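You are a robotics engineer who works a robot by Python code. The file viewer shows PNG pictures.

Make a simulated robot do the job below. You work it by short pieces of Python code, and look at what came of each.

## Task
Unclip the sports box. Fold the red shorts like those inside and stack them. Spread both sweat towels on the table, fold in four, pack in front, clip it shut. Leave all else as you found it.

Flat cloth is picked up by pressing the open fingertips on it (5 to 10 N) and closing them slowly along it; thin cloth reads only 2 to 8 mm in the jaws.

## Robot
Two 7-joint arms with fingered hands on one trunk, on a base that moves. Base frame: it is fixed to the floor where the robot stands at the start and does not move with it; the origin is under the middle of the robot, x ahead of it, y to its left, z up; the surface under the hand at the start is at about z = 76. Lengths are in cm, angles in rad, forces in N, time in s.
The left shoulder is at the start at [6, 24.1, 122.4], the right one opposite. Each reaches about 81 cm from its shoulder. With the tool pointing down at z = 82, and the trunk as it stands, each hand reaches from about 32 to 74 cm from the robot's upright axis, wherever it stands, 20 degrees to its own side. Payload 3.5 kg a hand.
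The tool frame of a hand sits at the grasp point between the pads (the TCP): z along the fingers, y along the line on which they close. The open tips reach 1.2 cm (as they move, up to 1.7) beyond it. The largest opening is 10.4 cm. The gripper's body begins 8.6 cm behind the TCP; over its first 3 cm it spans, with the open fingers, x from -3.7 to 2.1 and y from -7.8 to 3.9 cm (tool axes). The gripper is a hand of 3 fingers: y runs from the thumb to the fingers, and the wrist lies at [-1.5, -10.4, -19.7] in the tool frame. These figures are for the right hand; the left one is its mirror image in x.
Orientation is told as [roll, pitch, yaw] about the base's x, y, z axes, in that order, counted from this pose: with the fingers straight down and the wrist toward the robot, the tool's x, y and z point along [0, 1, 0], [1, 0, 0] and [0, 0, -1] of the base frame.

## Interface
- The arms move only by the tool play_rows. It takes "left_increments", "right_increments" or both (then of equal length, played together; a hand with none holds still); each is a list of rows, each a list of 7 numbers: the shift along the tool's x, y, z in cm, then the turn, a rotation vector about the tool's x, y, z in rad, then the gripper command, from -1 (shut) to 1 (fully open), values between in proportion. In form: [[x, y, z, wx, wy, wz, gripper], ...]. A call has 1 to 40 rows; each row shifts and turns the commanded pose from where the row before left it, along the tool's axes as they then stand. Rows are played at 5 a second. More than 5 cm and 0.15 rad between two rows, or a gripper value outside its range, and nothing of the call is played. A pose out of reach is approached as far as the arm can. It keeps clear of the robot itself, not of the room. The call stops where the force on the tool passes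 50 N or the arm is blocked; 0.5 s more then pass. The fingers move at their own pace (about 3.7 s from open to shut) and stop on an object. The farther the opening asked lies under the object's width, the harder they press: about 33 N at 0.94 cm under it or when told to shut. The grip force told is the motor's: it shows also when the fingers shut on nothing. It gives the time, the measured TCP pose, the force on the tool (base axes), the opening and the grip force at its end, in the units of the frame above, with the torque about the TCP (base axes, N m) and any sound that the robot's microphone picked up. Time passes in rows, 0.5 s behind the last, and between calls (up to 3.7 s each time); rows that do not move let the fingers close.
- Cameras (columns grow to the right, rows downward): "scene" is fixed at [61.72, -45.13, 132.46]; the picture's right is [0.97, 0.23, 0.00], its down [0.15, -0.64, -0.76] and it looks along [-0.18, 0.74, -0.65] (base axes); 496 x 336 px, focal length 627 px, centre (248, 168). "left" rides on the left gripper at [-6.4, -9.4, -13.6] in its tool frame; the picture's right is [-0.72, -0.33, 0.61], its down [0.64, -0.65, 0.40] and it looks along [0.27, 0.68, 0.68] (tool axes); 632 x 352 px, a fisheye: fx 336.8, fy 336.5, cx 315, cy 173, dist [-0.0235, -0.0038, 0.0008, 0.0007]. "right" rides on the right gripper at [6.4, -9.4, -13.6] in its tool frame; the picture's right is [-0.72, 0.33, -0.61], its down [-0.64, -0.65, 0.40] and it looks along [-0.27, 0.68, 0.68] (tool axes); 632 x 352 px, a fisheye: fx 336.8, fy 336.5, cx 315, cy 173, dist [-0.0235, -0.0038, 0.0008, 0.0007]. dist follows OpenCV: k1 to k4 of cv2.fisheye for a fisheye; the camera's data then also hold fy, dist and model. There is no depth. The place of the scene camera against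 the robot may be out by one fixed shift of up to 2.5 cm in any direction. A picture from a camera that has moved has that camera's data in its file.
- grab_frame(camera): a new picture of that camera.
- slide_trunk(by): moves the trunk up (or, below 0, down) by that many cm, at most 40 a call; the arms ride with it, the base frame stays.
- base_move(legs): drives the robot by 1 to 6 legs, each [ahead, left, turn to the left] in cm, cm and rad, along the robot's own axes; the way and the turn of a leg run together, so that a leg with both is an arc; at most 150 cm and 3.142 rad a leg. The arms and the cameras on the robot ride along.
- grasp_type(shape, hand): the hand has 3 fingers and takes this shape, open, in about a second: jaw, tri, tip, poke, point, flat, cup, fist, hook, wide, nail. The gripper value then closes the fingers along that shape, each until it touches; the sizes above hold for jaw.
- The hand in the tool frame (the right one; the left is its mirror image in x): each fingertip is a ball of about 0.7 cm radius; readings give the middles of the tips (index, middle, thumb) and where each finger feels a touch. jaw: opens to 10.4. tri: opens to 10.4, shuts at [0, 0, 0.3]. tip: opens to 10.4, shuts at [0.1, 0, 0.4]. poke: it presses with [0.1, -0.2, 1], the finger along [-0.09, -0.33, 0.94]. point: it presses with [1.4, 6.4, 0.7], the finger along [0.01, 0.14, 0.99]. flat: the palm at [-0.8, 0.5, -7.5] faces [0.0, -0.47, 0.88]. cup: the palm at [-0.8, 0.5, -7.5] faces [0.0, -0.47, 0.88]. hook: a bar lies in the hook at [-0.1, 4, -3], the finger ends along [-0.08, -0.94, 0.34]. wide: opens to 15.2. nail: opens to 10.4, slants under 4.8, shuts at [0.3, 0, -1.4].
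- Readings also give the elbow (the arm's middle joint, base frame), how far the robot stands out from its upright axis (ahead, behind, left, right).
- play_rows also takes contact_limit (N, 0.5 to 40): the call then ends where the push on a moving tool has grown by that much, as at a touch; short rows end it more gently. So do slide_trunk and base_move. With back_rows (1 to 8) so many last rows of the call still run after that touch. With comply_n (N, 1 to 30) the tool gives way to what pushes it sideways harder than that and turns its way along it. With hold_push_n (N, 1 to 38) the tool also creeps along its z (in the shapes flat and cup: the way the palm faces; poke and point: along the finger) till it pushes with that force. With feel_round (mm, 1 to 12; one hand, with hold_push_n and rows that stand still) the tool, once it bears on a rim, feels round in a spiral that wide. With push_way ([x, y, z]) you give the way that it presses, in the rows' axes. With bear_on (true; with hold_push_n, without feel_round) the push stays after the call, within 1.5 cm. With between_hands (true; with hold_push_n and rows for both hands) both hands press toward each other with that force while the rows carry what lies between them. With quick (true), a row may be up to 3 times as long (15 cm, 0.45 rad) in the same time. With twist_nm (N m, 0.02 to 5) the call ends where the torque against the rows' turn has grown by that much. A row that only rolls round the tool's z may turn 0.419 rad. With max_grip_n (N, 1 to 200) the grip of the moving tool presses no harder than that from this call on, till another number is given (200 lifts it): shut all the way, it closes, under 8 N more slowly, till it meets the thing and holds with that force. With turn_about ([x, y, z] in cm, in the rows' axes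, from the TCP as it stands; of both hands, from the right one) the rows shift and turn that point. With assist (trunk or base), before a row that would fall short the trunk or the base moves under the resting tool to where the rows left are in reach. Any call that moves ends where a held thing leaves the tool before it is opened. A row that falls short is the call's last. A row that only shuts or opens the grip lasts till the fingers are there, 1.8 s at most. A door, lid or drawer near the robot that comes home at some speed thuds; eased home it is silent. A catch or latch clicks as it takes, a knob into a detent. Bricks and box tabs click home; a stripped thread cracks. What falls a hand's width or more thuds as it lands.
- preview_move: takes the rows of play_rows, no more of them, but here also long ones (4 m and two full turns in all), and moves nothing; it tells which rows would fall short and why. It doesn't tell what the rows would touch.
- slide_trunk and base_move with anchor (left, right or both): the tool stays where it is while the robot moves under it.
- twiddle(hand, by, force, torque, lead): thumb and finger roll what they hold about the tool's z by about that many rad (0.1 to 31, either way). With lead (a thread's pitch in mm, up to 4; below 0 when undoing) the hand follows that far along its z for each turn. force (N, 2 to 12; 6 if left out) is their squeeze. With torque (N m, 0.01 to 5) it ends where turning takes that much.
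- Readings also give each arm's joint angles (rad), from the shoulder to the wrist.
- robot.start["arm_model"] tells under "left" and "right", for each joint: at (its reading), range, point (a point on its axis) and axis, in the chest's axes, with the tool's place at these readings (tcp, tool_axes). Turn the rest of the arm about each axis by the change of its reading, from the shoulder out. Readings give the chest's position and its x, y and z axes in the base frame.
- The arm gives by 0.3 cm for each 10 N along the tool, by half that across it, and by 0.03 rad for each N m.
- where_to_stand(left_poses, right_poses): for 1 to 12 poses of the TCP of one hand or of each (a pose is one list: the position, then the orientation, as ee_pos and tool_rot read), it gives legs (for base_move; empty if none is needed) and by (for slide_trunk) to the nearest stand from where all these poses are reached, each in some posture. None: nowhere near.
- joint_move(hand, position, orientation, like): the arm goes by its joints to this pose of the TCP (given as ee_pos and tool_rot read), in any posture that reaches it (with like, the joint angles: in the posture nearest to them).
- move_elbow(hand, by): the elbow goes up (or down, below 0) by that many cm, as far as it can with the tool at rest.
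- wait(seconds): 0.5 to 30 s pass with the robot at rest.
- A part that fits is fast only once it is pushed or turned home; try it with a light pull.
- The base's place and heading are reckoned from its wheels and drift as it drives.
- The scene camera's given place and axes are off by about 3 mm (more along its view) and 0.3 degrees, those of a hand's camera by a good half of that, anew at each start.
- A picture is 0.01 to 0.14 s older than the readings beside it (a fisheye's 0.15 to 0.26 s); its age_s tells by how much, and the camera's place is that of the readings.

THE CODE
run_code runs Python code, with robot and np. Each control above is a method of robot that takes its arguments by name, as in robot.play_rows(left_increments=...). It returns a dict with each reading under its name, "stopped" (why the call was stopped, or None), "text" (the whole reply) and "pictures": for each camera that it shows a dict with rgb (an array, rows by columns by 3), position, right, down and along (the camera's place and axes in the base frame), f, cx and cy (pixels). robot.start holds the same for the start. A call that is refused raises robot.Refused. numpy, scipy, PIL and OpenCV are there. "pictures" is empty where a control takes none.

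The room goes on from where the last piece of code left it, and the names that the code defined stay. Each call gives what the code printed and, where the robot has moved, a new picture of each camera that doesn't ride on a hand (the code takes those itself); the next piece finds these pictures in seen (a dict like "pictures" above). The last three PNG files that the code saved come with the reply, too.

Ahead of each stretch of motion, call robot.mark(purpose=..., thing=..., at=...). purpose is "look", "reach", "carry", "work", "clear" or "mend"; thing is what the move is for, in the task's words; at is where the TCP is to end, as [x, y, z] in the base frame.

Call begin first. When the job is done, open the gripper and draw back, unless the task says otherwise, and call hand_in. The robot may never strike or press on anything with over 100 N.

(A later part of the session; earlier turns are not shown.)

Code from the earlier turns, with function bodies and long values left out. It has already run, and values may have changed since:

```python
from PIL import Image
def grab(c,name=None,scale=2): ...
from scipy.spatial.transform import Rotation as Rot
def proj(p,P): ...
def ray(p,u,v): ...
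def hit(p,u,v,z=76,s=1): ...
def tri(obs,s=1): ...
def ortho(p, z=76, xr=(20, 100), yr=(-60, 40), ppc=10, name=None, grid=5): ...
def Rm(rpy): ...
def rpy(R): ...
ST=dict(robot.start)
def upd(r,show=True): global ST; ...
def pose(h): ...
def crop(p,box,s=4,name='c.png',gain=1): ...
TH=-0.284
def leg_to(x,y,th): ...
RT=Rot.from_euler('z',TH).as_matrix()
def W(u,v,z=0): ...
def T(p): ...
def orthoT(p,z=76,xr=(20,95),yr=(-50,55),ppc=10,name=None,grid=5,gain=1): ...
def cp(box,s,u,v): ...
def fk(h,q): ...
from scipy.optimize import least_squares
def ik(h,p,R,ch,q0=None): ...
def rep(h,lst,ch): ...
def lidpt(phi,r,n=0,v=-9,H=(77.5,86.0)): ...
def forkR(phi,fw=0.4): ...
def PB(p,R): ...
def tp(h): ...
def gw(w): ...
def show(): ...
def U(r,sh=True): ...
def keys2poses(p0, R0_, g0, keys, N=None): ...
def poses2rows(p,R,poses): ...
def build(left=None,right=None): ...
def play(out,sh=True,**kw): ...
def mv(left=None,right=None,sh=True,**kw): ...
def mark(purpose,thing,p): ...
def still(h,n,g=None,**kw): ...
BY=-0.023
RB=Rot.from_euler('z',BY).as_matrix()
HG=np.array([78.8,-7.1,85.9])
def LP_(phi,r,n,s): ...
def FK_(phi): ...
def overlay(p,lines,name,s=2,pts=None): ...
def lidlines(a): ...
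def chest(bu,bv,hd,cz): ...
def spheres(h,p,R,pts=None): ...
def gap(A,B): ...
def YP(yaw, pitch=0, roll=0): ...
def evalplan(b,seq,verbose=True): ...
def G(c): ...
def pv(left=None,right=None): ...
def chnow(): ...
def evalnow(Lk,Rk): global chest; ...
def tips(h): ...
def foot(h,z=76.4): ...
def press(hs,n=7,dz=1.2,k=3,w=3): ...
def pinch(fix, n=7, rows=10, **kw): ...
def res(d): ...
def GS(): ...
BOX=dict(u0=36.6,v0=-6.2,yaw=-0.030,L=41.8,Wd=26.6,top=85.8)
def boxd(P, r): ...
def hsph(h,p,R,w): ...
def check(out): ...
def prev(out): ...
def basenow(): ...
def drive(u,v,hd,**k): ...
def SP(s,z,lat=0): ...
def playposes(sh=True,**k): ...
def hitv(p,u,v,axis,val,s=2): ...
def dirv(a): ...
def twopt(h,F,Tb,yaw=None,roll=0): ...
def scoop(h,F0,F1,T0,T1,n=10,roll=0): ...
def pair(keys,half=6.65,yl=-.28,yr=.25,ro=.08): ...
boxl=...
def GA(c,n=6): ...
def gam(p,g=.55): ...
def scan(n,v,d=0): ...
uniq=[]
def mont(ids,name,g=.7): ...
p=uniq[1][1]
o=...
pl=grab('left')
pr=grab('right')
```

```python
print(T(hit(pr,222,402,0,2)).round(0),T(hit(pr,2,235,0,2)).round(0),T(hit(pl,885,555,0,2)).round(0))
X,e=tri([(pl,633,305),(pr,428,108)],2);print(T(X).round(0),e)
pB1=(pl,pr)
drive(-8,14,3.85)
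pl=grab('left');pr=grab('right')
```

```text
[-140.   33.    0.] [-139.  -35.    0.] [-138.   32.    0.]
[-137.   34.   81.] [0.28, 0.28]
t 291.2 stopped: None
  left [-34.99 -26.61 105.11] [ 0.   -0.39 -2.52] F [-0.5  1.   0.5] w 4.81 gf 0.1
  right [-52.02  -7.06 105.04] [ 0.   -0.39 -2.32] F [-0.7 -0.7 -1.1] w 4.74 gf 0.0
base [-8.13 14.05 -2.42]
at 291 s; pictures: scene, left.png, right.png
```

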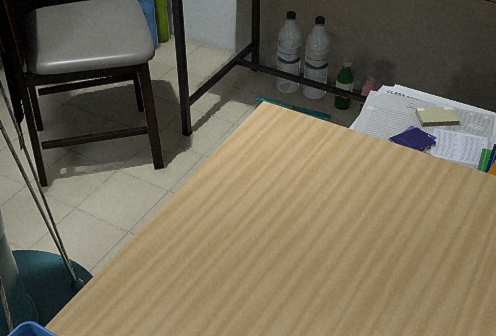

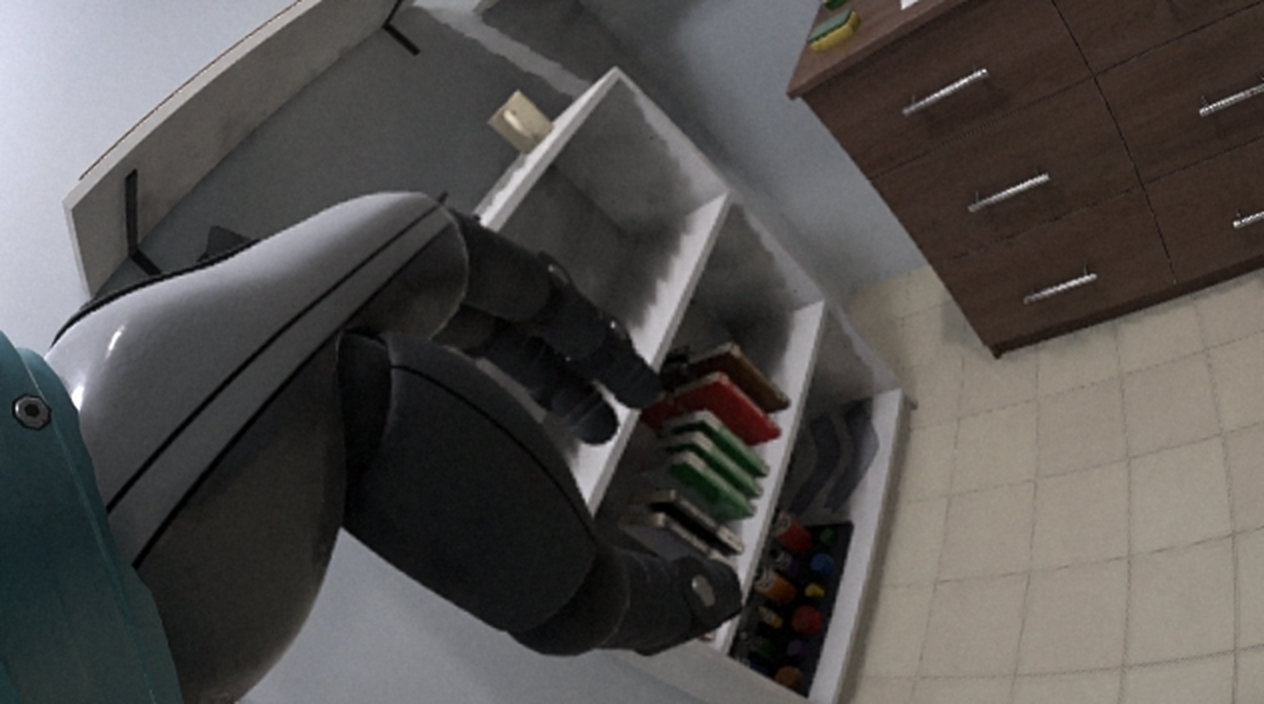

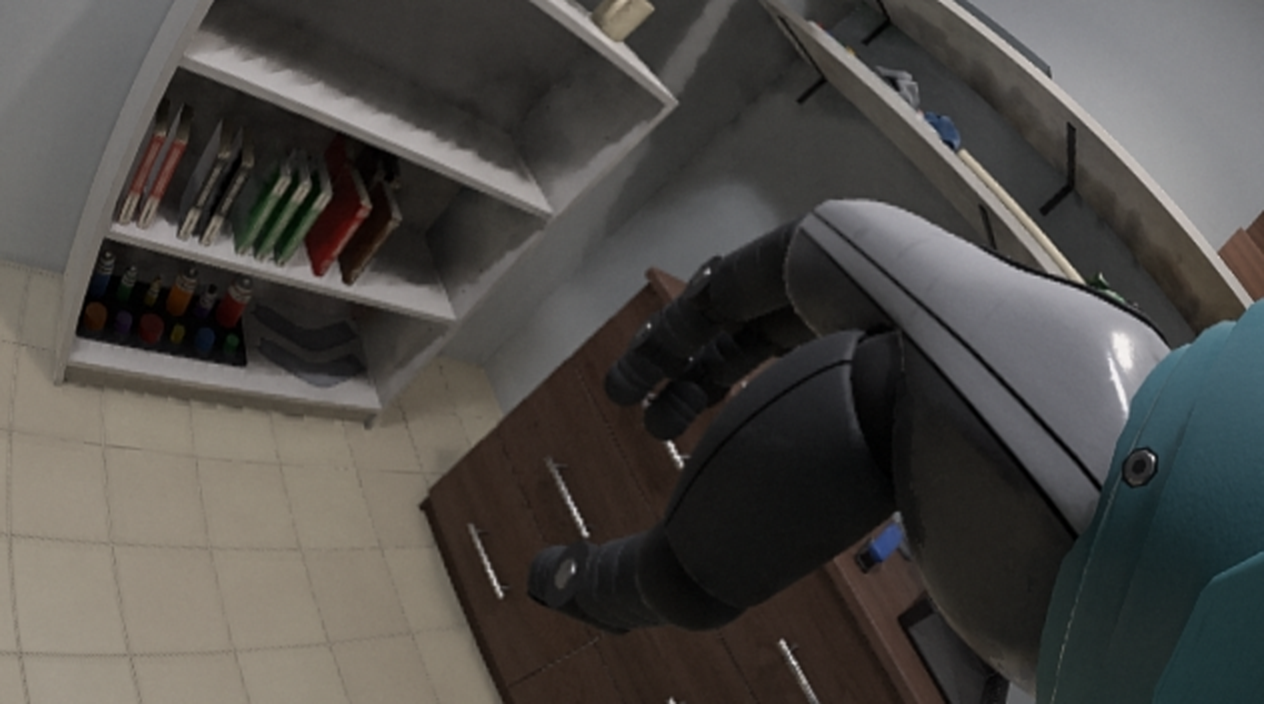

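```python
pB2=(pl,pr)
def drive(u,v,hd,**k):
    t0=ST['robot x, y, heading'][2];th=t0+(TH+hd-t0+np.pi)%(2*np.pi)-np.pi
    b=W(u,v);r=U(robot.base_move(legs=[leg_to(b[0],b[1],th)],**k));print('base',basenow());return r
drive(-13,9,-1.25)
pl=grab('left');pr=grab('right')
```

```text
t 294.5 stopped: None
  left [ 14.27 -31.25 105.11] [ 0.   -0.39 -1.34] F [-0.8 -0.2  0.5] w 4.81 gf 0.2
  right [-10.29 -39.56 105.04] [-0.   -0.39 -1.14] F [ 0.6 -0.5 -1.2] w 4.74 gf 0.0
base [-13.29   9.33  -1.25]
at 294 s; pictures: scene, left.png, right.png
```

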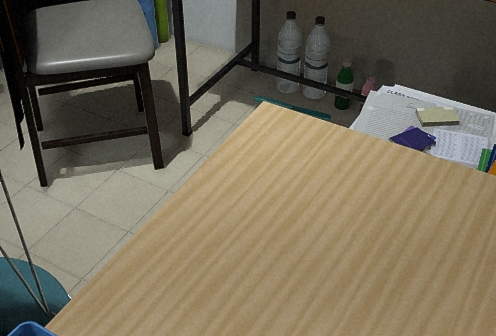

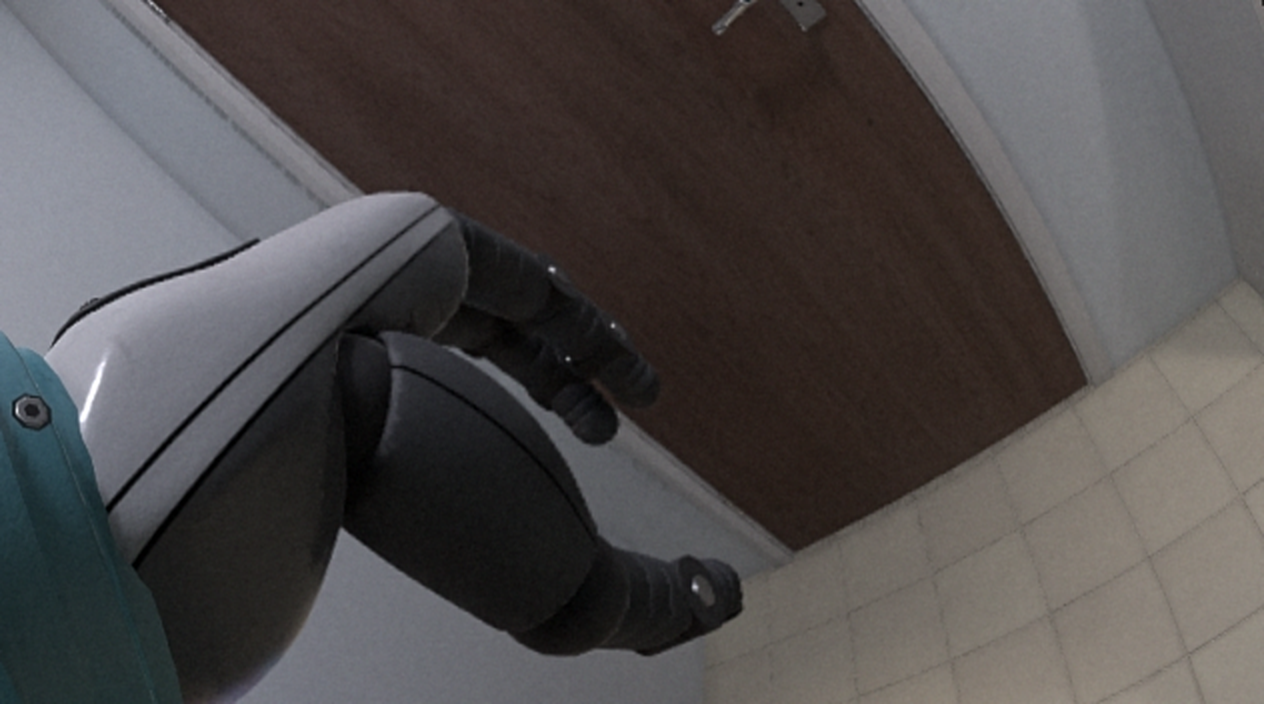

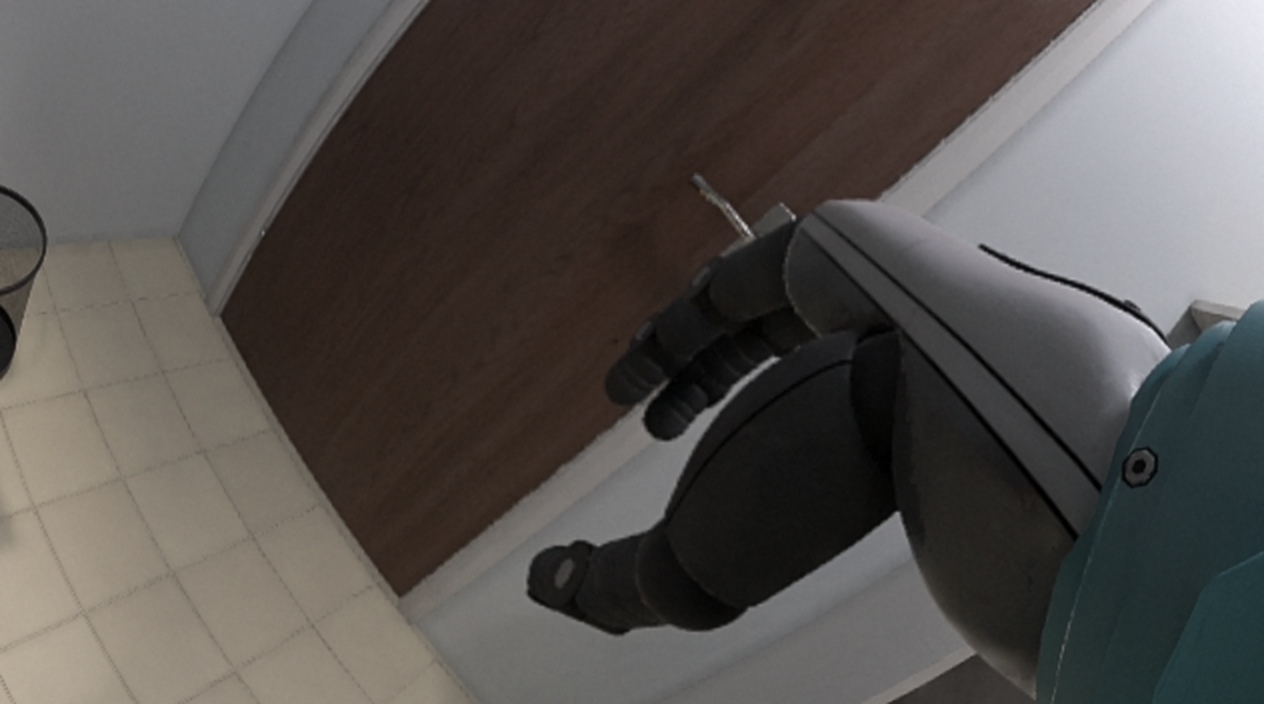

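```python
mark('reach','sweat towels',(24,17,59))
drive(-16,5.5,0)
pl=grab('left');pr=grab('right')
TBL=[[(33,47.6,76.05),(86.5,47.6,76.05),(86.5,-37.5,76.05),(33,-37.5,76.05),(33,47.6,76.05)]]
overlay(pl,[boxl()]+TBL+lidlines(1.76),'left.png');overlay(pr,[boxl()]+TBL+lidlines(1.76),'right.png')
ims=[]
for p,b in [(pB1[0],(110,250,230,352)),(pB1[1],(130,0,250,102)),(pB2[0],(380,0,500,102)),(pB2[1],(400,230,520,332)),(pB2[1],(400,0,520,102)),(pB1[0],(60,20,180,122))]:
    ims.append(np.array(Image.fromarray(gam(p,.6)['rgb']).crop(b).resize((480,408),Image.BICUBIC)))
Image.fromarray(np.vstack([np.hstack(ims[:3]),np.hstack(ims[3:])])).save('o.png')
```

```text
t 298.0 stopped: None
  left [ 30.9   18.76 105.11] [ 0.01 -0.39 -0.09] F [-0.2 -1.4  0.8] w 4.81 gf 0.0
  right [ 31.25  -7.17 105.04] [-0.   -0.39  0.11] F [ 1.4  0.2 -0.8] w 4.74 gf 0.0
base [-1.57e+01  5.00e+00  1.00e-02]
at 298 s; pictures: scene, left.png, right.png, o.png
```

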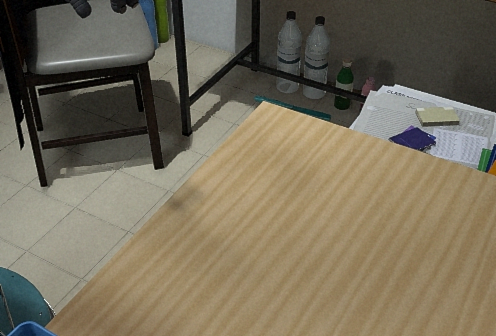

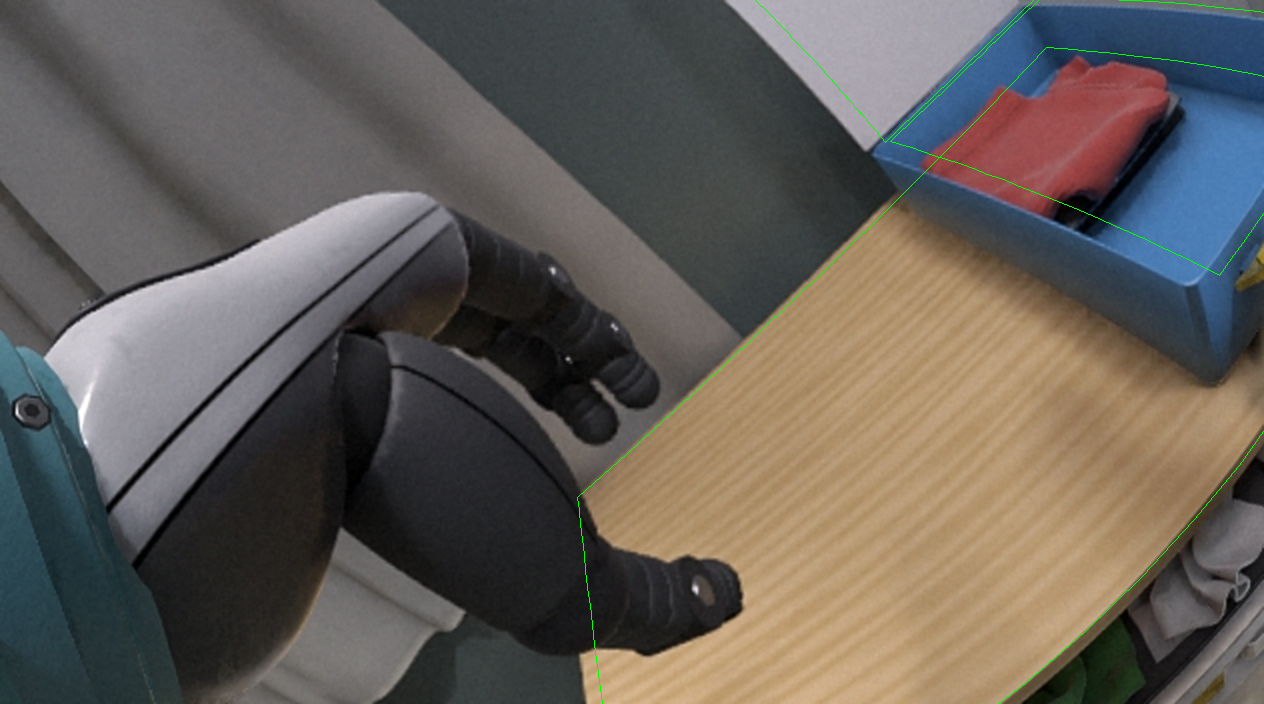

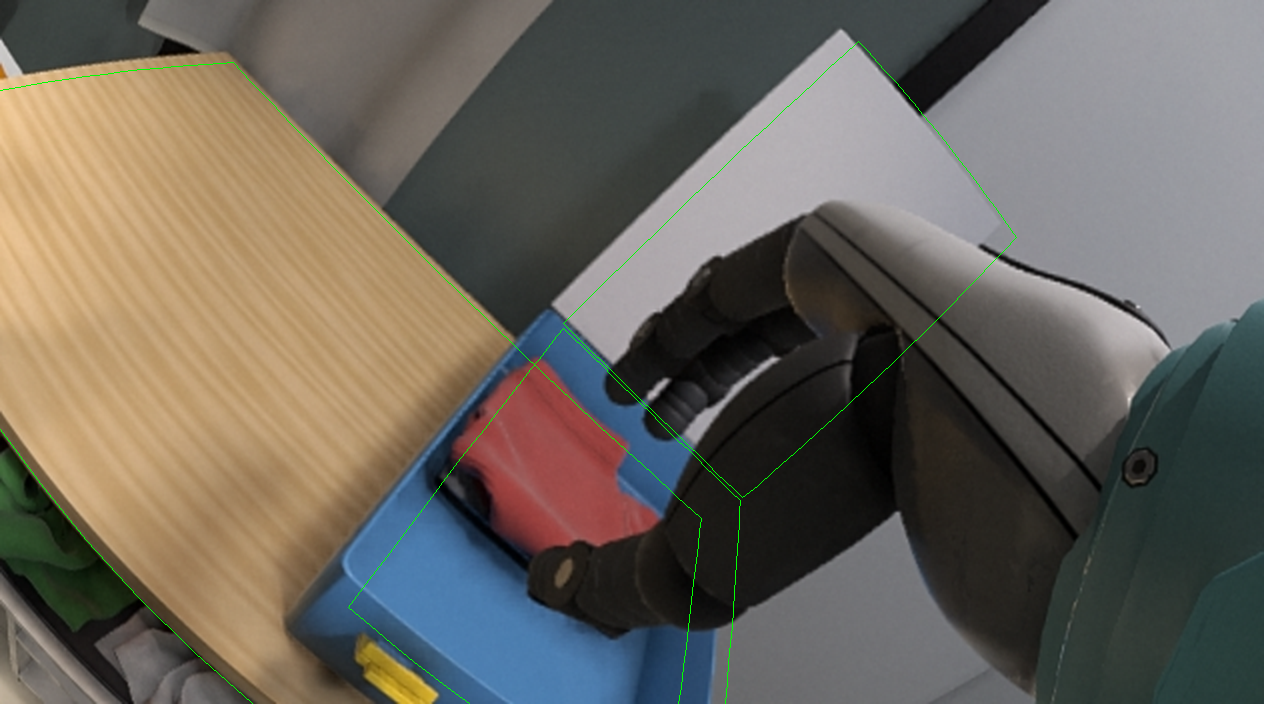

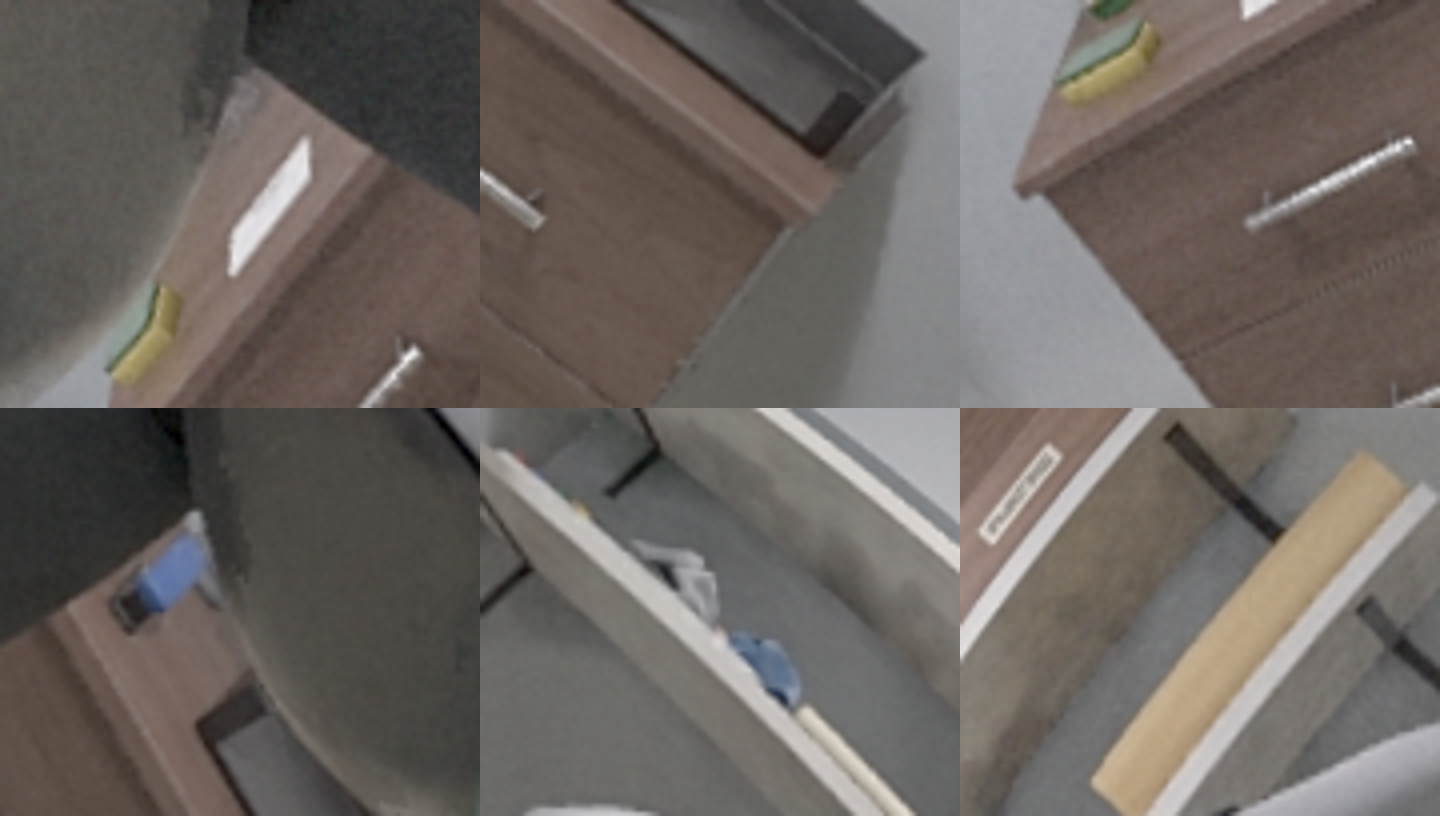

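```python
def fitdrift(obs):
    def f(x):
        Rz=Rot.from_euler('z',x[2]).as_matrix();c=np.array([55,5,0]);r=[]
        for p,uv,P in obs:
            Q=Rz@(np.array(P,float)-c)+c+[x[0],x[1],0];r+=list((proj(p,RT@Q)+.5)*2-.5-np.array(uv))
        return r
    s=least_squares(f,[0,0,0]);print(s.x.round(3),np.round(s.fun,0));return s.x
LL=lidlines(1.76)[0]
obs=[(pr,(227,52),(86.5,47.6,76.05)),(pr,(841,29),LL[1]),(pr,(552,306),LL[0]),(pl,(868,152),LL[0]),(pl,(1190,287),boxl()[0]),(pr,(341,568),boxl()[0])]
x=fitdrift(obs)
X,e=tri([(pl,1190,287),(pr,341,568)],2);print(T(X).round(1),e)
X,e=tri([(pl,868,152),(pr,552,306)],2);print(T(X).round(1),e,LL[0])
for q in [(1010,695),(1140,580),(1255,440)]: print(T(hit(pl,*q,76.05,2)).round(1))
for q in [(3,415),(120,560),(270,700)]: print(T(hit(pr,*q,76.05,2)).round(1))
print(T(hit(pr,227,52,76.05,2)).round(1),T(hit(pr,5,78,76.05,2)).round(1),T(hit(pl,583,690,76.05,2)).round(1),T(hit(pr,505,332,76.05,2)).round(1))
```

```text
[1.251 1.68  0.012] [ 1.  1.  1. -2.  0. -1. -2. -0. -2. -2. -2.  2.]
[38.1 -4.8 85.7] [0.17, 0.17]
[80.  -5.2 85.9] [0.02, 0.02] [78.99637891 -7.10451751 85.86238463]
[33.  17.4 76. ]
[32.9  7.5 76. ]
[33.1 -3.6 76. ]
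[33.8 16.8 76. ]
[33.9  5.1 76. ]
[33.9 -6.7 76. ]
[87.2 49.9 76. ] [51.2 49.4 76. ] [56.6 49.8 76. ] [87.3 -3.7 76. ]
at 298 s; pictures: none, as the robot has not moved
```

```python
def applydrift(x):
    global HG,RB,BY,TBL
    Rz=Rot.from_euler('z',x[2]).as_matrix();c=np.array([55,5,0]);f=lambda P:Rz@(np.array(P,float)-c)+c+[x[0],x[1],0]
    b=f([BOX['u0'],BOX['v0'],0]);BOX.update(u0=b[0],v0=b[1],yaw=BOX['yaw']+x[2]);HG=f(HG);RB=Rz@RB;BY+=x[2];TBL=[[f(q) for q in TBL[0]]];return f
fD=applydrift(x);print(BOX,HG,[fD(q).round(1) for q in [(38.6,26.1,44.5),(37.3,7.9,45.2),(38.5,5.5,44.3),(38.5,-13.5,45.4)]])
o=build(left=[(4,(27,22,94),[0,-.3,-.15],gw(4)),(9,(25,25,78),[0,-.22,-.2],gw(4))],right=[(4,(26.5,-1,94),[0,-.3,.15],gw(4)),(9,(25,6,78),[0,-.22,.2],gw(4))])
if prev(o):
    play(o)
    U(robot.slide_trunk(by=-23))
    print(chnow()[0],T(ST['left_elbow']),T(ST['right_elbow']))
    pl=GA('left');pr=GA('right')
    Image.fromarray(np.vstack([gam(pl,.6)['rgb'],gam(pr,.6)['rgb']])).resize((1264,1408),Image.LANCZOS).save('o.png')
```

```text
{'u0': np.float64(37.98535482066096), 'v0': np.float64(-4.738167455906054), 'yaw': np.float64(-0.01810643365968228), 'L': 41.8, 'Wd': 26.6, 'top': 85.8} [80.19307407 -5.13620713 85.9       ] [array([39.6, 27.6, 44.5]), array([38.5,  9.4, 45.2]), array([39.7,  7. , 44.3]), array([ 40. , -12. ,  45.4])]
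CHECK left box 27.7 (row 4 part 0) table 29.4 (row 0 part 4); right box 8.8 (row 4 part 1) table 29.3 (row 0 part 4);  hands 7.1 (row 8)
PREVIEW 9 every row is in reach
t 301.0 stopped: None
  left [25.05 24.98 78.09] [ 0.   -0.22 -0.2 ] F [-0.5  0.3  0.3] w 4.11 gf 0.0
  right [25.03  6.08 77.98] [ 0.   -0.23  0.2 ] F [ 0.4  0.4 -0.3] w 3.89 gf 0.0
  | left joints allow a turn about the tool's z of: [4.887, -0.524]
  | right joints allow a turn about the tool's z of: [0.175, -4.363]
t 304.4 stopped: None
  left [25.08 25.05 55.09] [-0.   -0.22 -0.2 ] F [-0.1 -0.2 -0.2] w 4.11 gf 0.1
  right [25.04  6.04 55.06] [-0.   -0.22  0.2 ] F [ 0.4  0.2 -0.2] w 3.89 gf 0.1
[ -4.66587951   5.24263945 103.08      ] [-14.72803766  39.03696846  76.2       ] [ -5.62373712 -20.70515831  72.4       ]
at 304 s; pictures: scene, o.png
```

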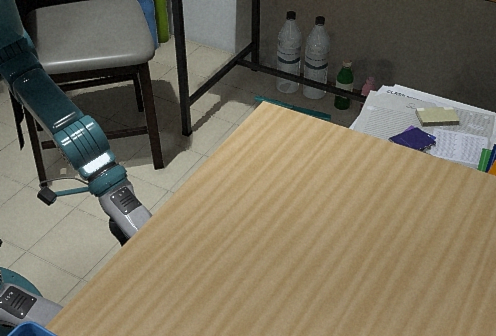

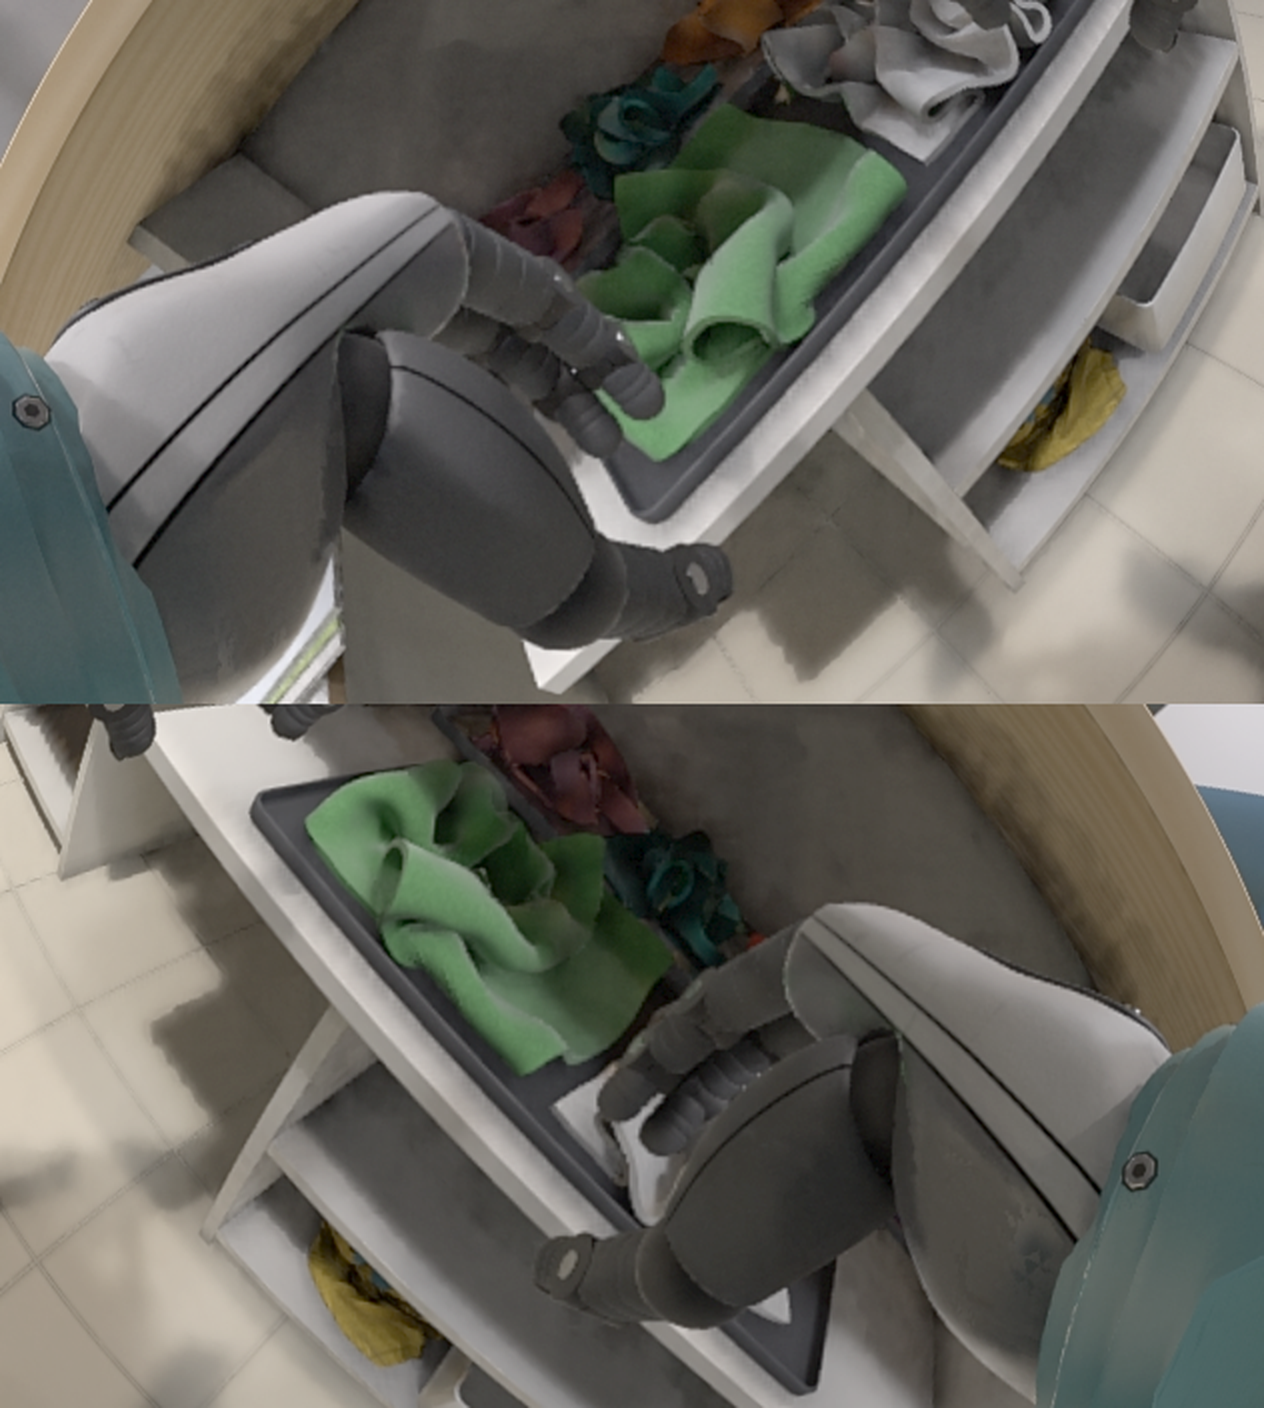

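```python
pT1=(pl,pr)
for nm,a,b in [('G fl',(655,458),(305,121)),('G fr',(906,185),(522,370)),('W fl',(925,163),(553,403)),('tray fl',(650,517),(255,95)),('tube top',(697,328),(398,137)),('G br',(730,104),(672,252))]:
    X,e=tri([(pl,*a),(pr,*b)],2);print(nm,T(X).round(1),e)
a=orthoT(gam(pl),45.2,(30,62),(0,35),22);b=orthoT(gam(pr),45.2,(30,62),(0,35),22)
Image.fromarray(np.hstack([a,b])).save('o.png')
crop(gam(pl,.7),(290,40,470,270),5,'c1.png');crop(gam(pr,.7),(115,20,345,200),5,'c2.png')
```

```text
G fl [39.4 28.2 43.7] [0.07, 0.07]
G fr [36.5  9.3 46. ] [0.05, 0.05]
W fl [37.7  7.1 45. ] [0.08, 0.08]
tray fl [35.7 29.8 44.7] [0.26, 0.26]
tube top [37.1 21.5 49.1] [0.07, 0.07]
G br [55.5  8.2 47.5] [0.11, 0.11]
at 304 s; pictures: o.png, c1.png, c2.png
```

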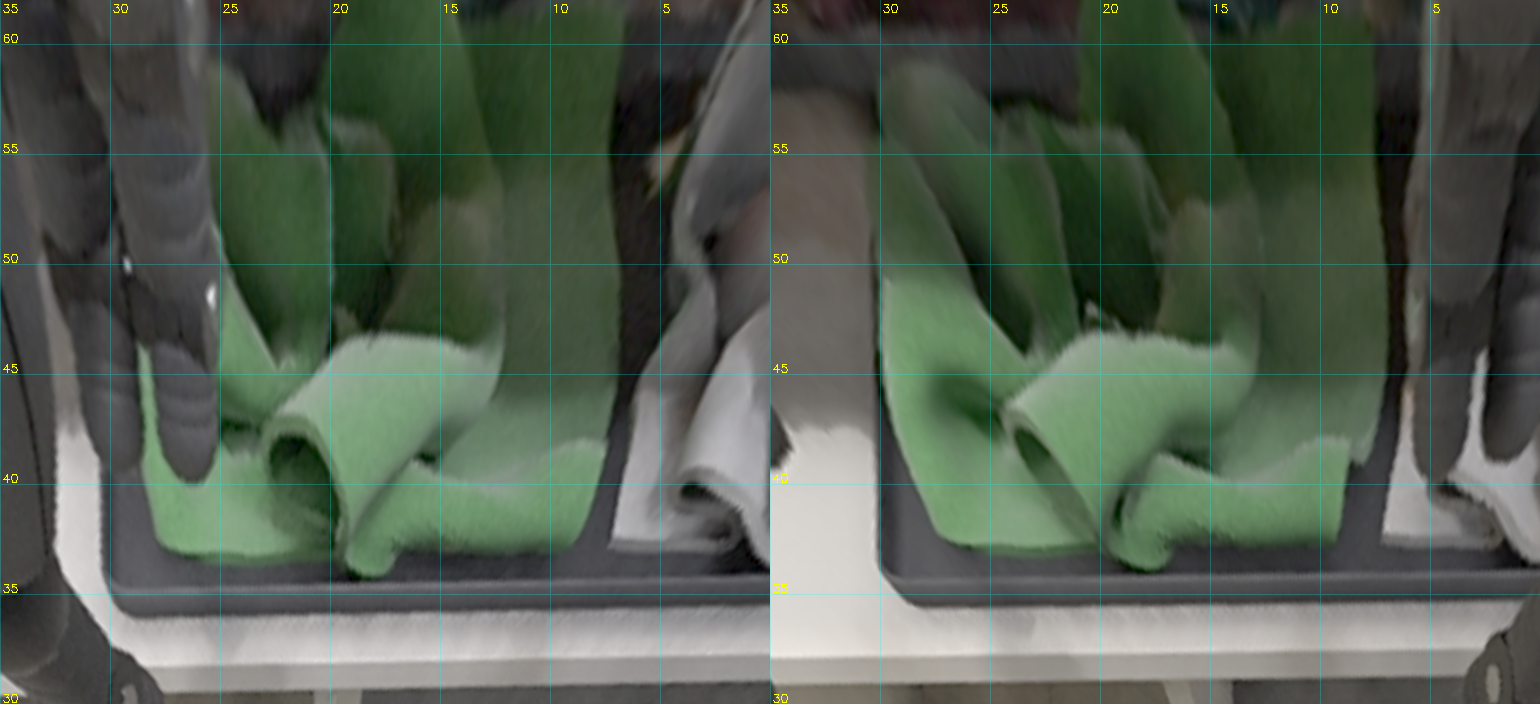

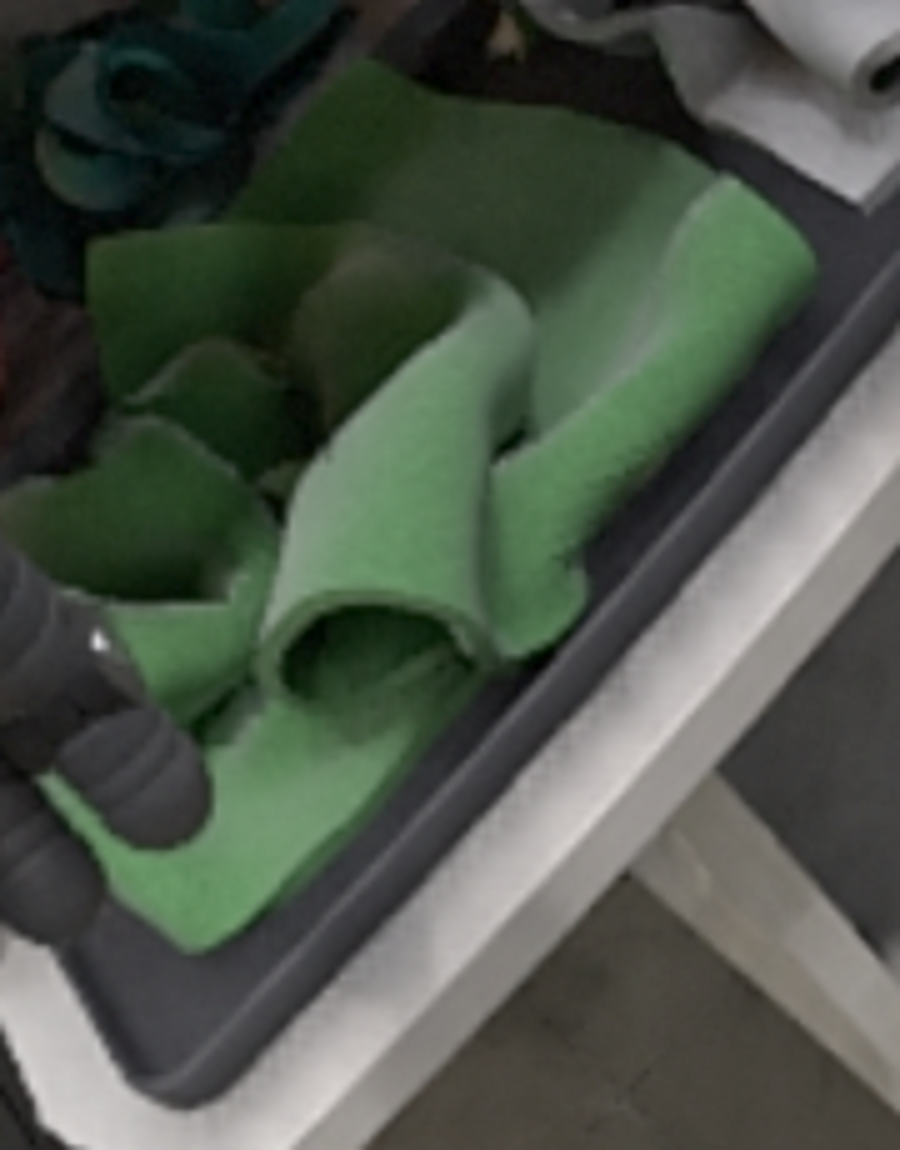

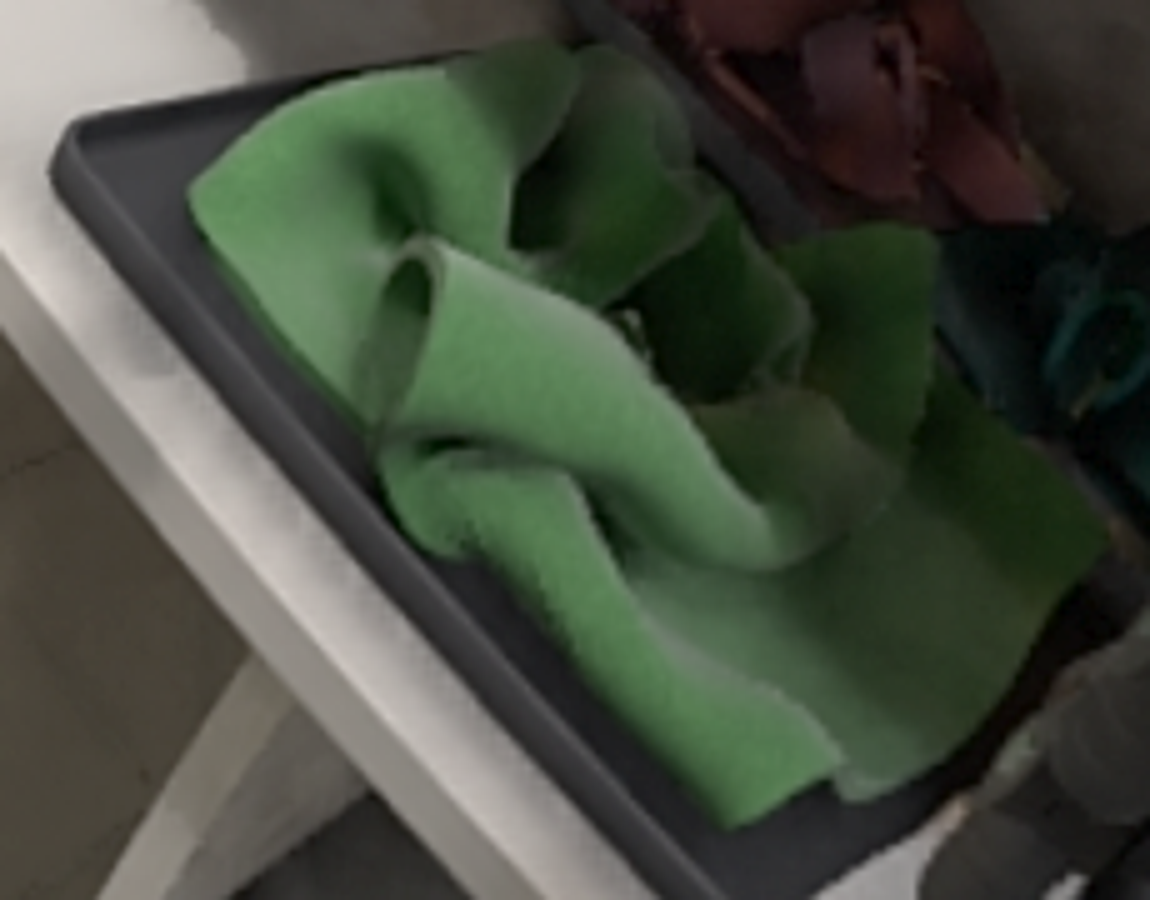

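```python
mark('reach','sweat towels',(40.5,26,45.5))
o=build(left=[(3,(34,26,53.5),[0,-.25,-.1],gw(4)),(6,(40.5,26.3,51),[0,-.2,-.05],gw(4)),(10,(40.8,26.3,45.6),[0,-.15,-.05],gw(4))])
if prev(o):
    r=play(o,contact_limit=4)
    print(r.get('left_touch'),tips('left').round(1))
    pl=GA('left');pr=GA('right')
    Image.fromarray(np.vstack([gam(pl,.6)['rgb'],gam(pr,.6)['rgb']])).resize((1264,1408),Image.LANCZOS).save('o.png')
```

```text
CHECK left box 28.1 (row 5 part 14) table 99.0 (row 0 part 3);  hands 7.5 (row 0)
PREVIEW 10 every row is in reach
t 313.7 stopped: stopped in row 10 (left hand): the force on the tool changed by as much as was asked; the commanded pose now lies on the row's line, as far along as the tool got
  left [40.89 26.24 46.38] [ 0.   -0.15 -0.06] F [-0.5 -0.8  0.3] w 4.11 gf 0.2
  right [25.02  6.04 55.01] [-0.   -0.22  0.2 ] F [ 0.6 -0.1 -0.7] w 3.89 gf 0.2
  | left joints allow a turn about the tool's z of: [0.698, -0.349]
  | stopped in row 10 (left hand): the force on the tool changed by as much as was asked; the commanded pose now lies on the row's line, as far along as the tool got
None [[43.6 25.5 46.4]
 [43.7 27.2 46.4]
 [38.3 26.4 45.6]]
at 314 s; pictures: scene, o.png
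```

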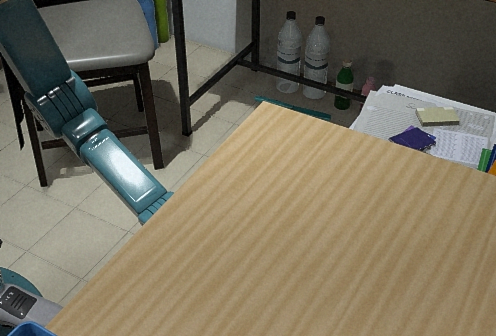

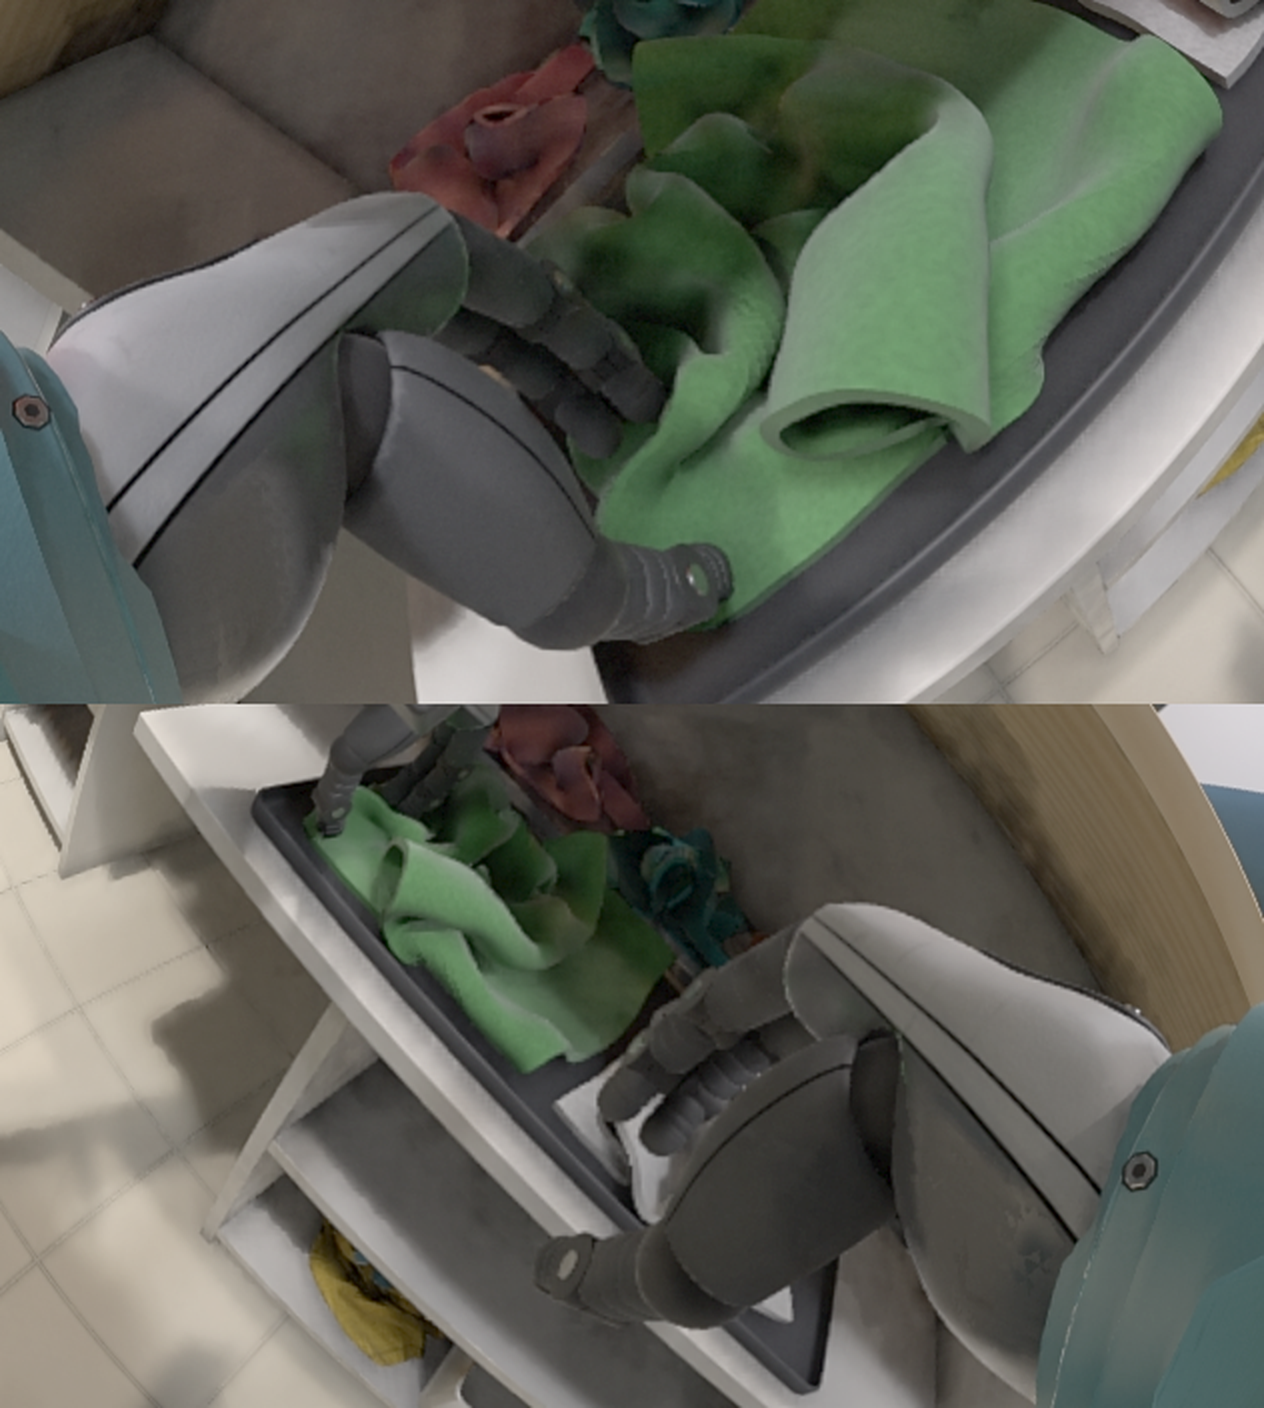

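```python
b=(130,0,290,120)
ims=[np.array(Image.fromarray(gam(p,.6)['rgb']).crop(b).resize((800,600),Image.BICUBIC)) for p in (pT1[1],GA('right',12))]
Image.fromarray(np.hstack(ims)).save('o.png')
print(r['text'])
```

```text
clock: 313.7
left_ee_pos: [46.6, 13.73, 46.38]
left_tool_rot: [0.002, -0.152, -0.339]
left_force: [-0.7, -0.6, 0.3]
left_ft_torque: [0.06, -0.13, 0.09]
left_gripper_width: 4.11
left_gripper_force: 0.2
left_shape: jaw
left_fingertips: [[-0.6, 2.69, 0.4], [1.1, 2.7, 0.4], [-0.02, -2.72, 0.34]]
left_joint angles: [0.393, 0.218, -0.346, 1.347, -0.049, -0.588, 0.393]
left_elbow: [11.6, 33.0, 73.0]
right_ee_pos: [25.71, -1.21, 55.01]
right_tool_rot: [-0.002, -0.217, -0.082]
right_force: [0.5, -0.3, -0.7]
right_ft_torque: [0.04, 0.0, 0.05]
right_gripper_width: 3.89
right_gripper_force: 0.2
right_shape: jaw
right_fingertips: [[0.63, 2.74, 0.45], [-1.18, 2.72, 0.27], [0.0, -2.82, 0.3]]
right_joint angles: [0.15, 0.138, -0.909, 1.874, -0.668, -1.04, 0.867]
right_elbow: [-11.1, -18.3, 72.3]
left joints allow a turn about the tool's z of: [0.698, -0.349]
trunk travel left (down, up): [-12.4, 63.0]
robot x, y, heading: [-13.67, 9.21, -0.27]
stands out: [63.0, 24.0, 36.0, 33.0]
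chest position: [-2.99, 6.33, 102.97]
chest axes: [[0.9164, -0.2539, -0.3096], [0.267, 0.9637, 0.0], [0.2983, -0.0827, 0.9509]]
stopped in row 10 (left hand): the force on the tool changed by as much as was asked; the commanded pose now lies on the row's line, as far along as the tool got
at 314 s; pictures: o.png
```

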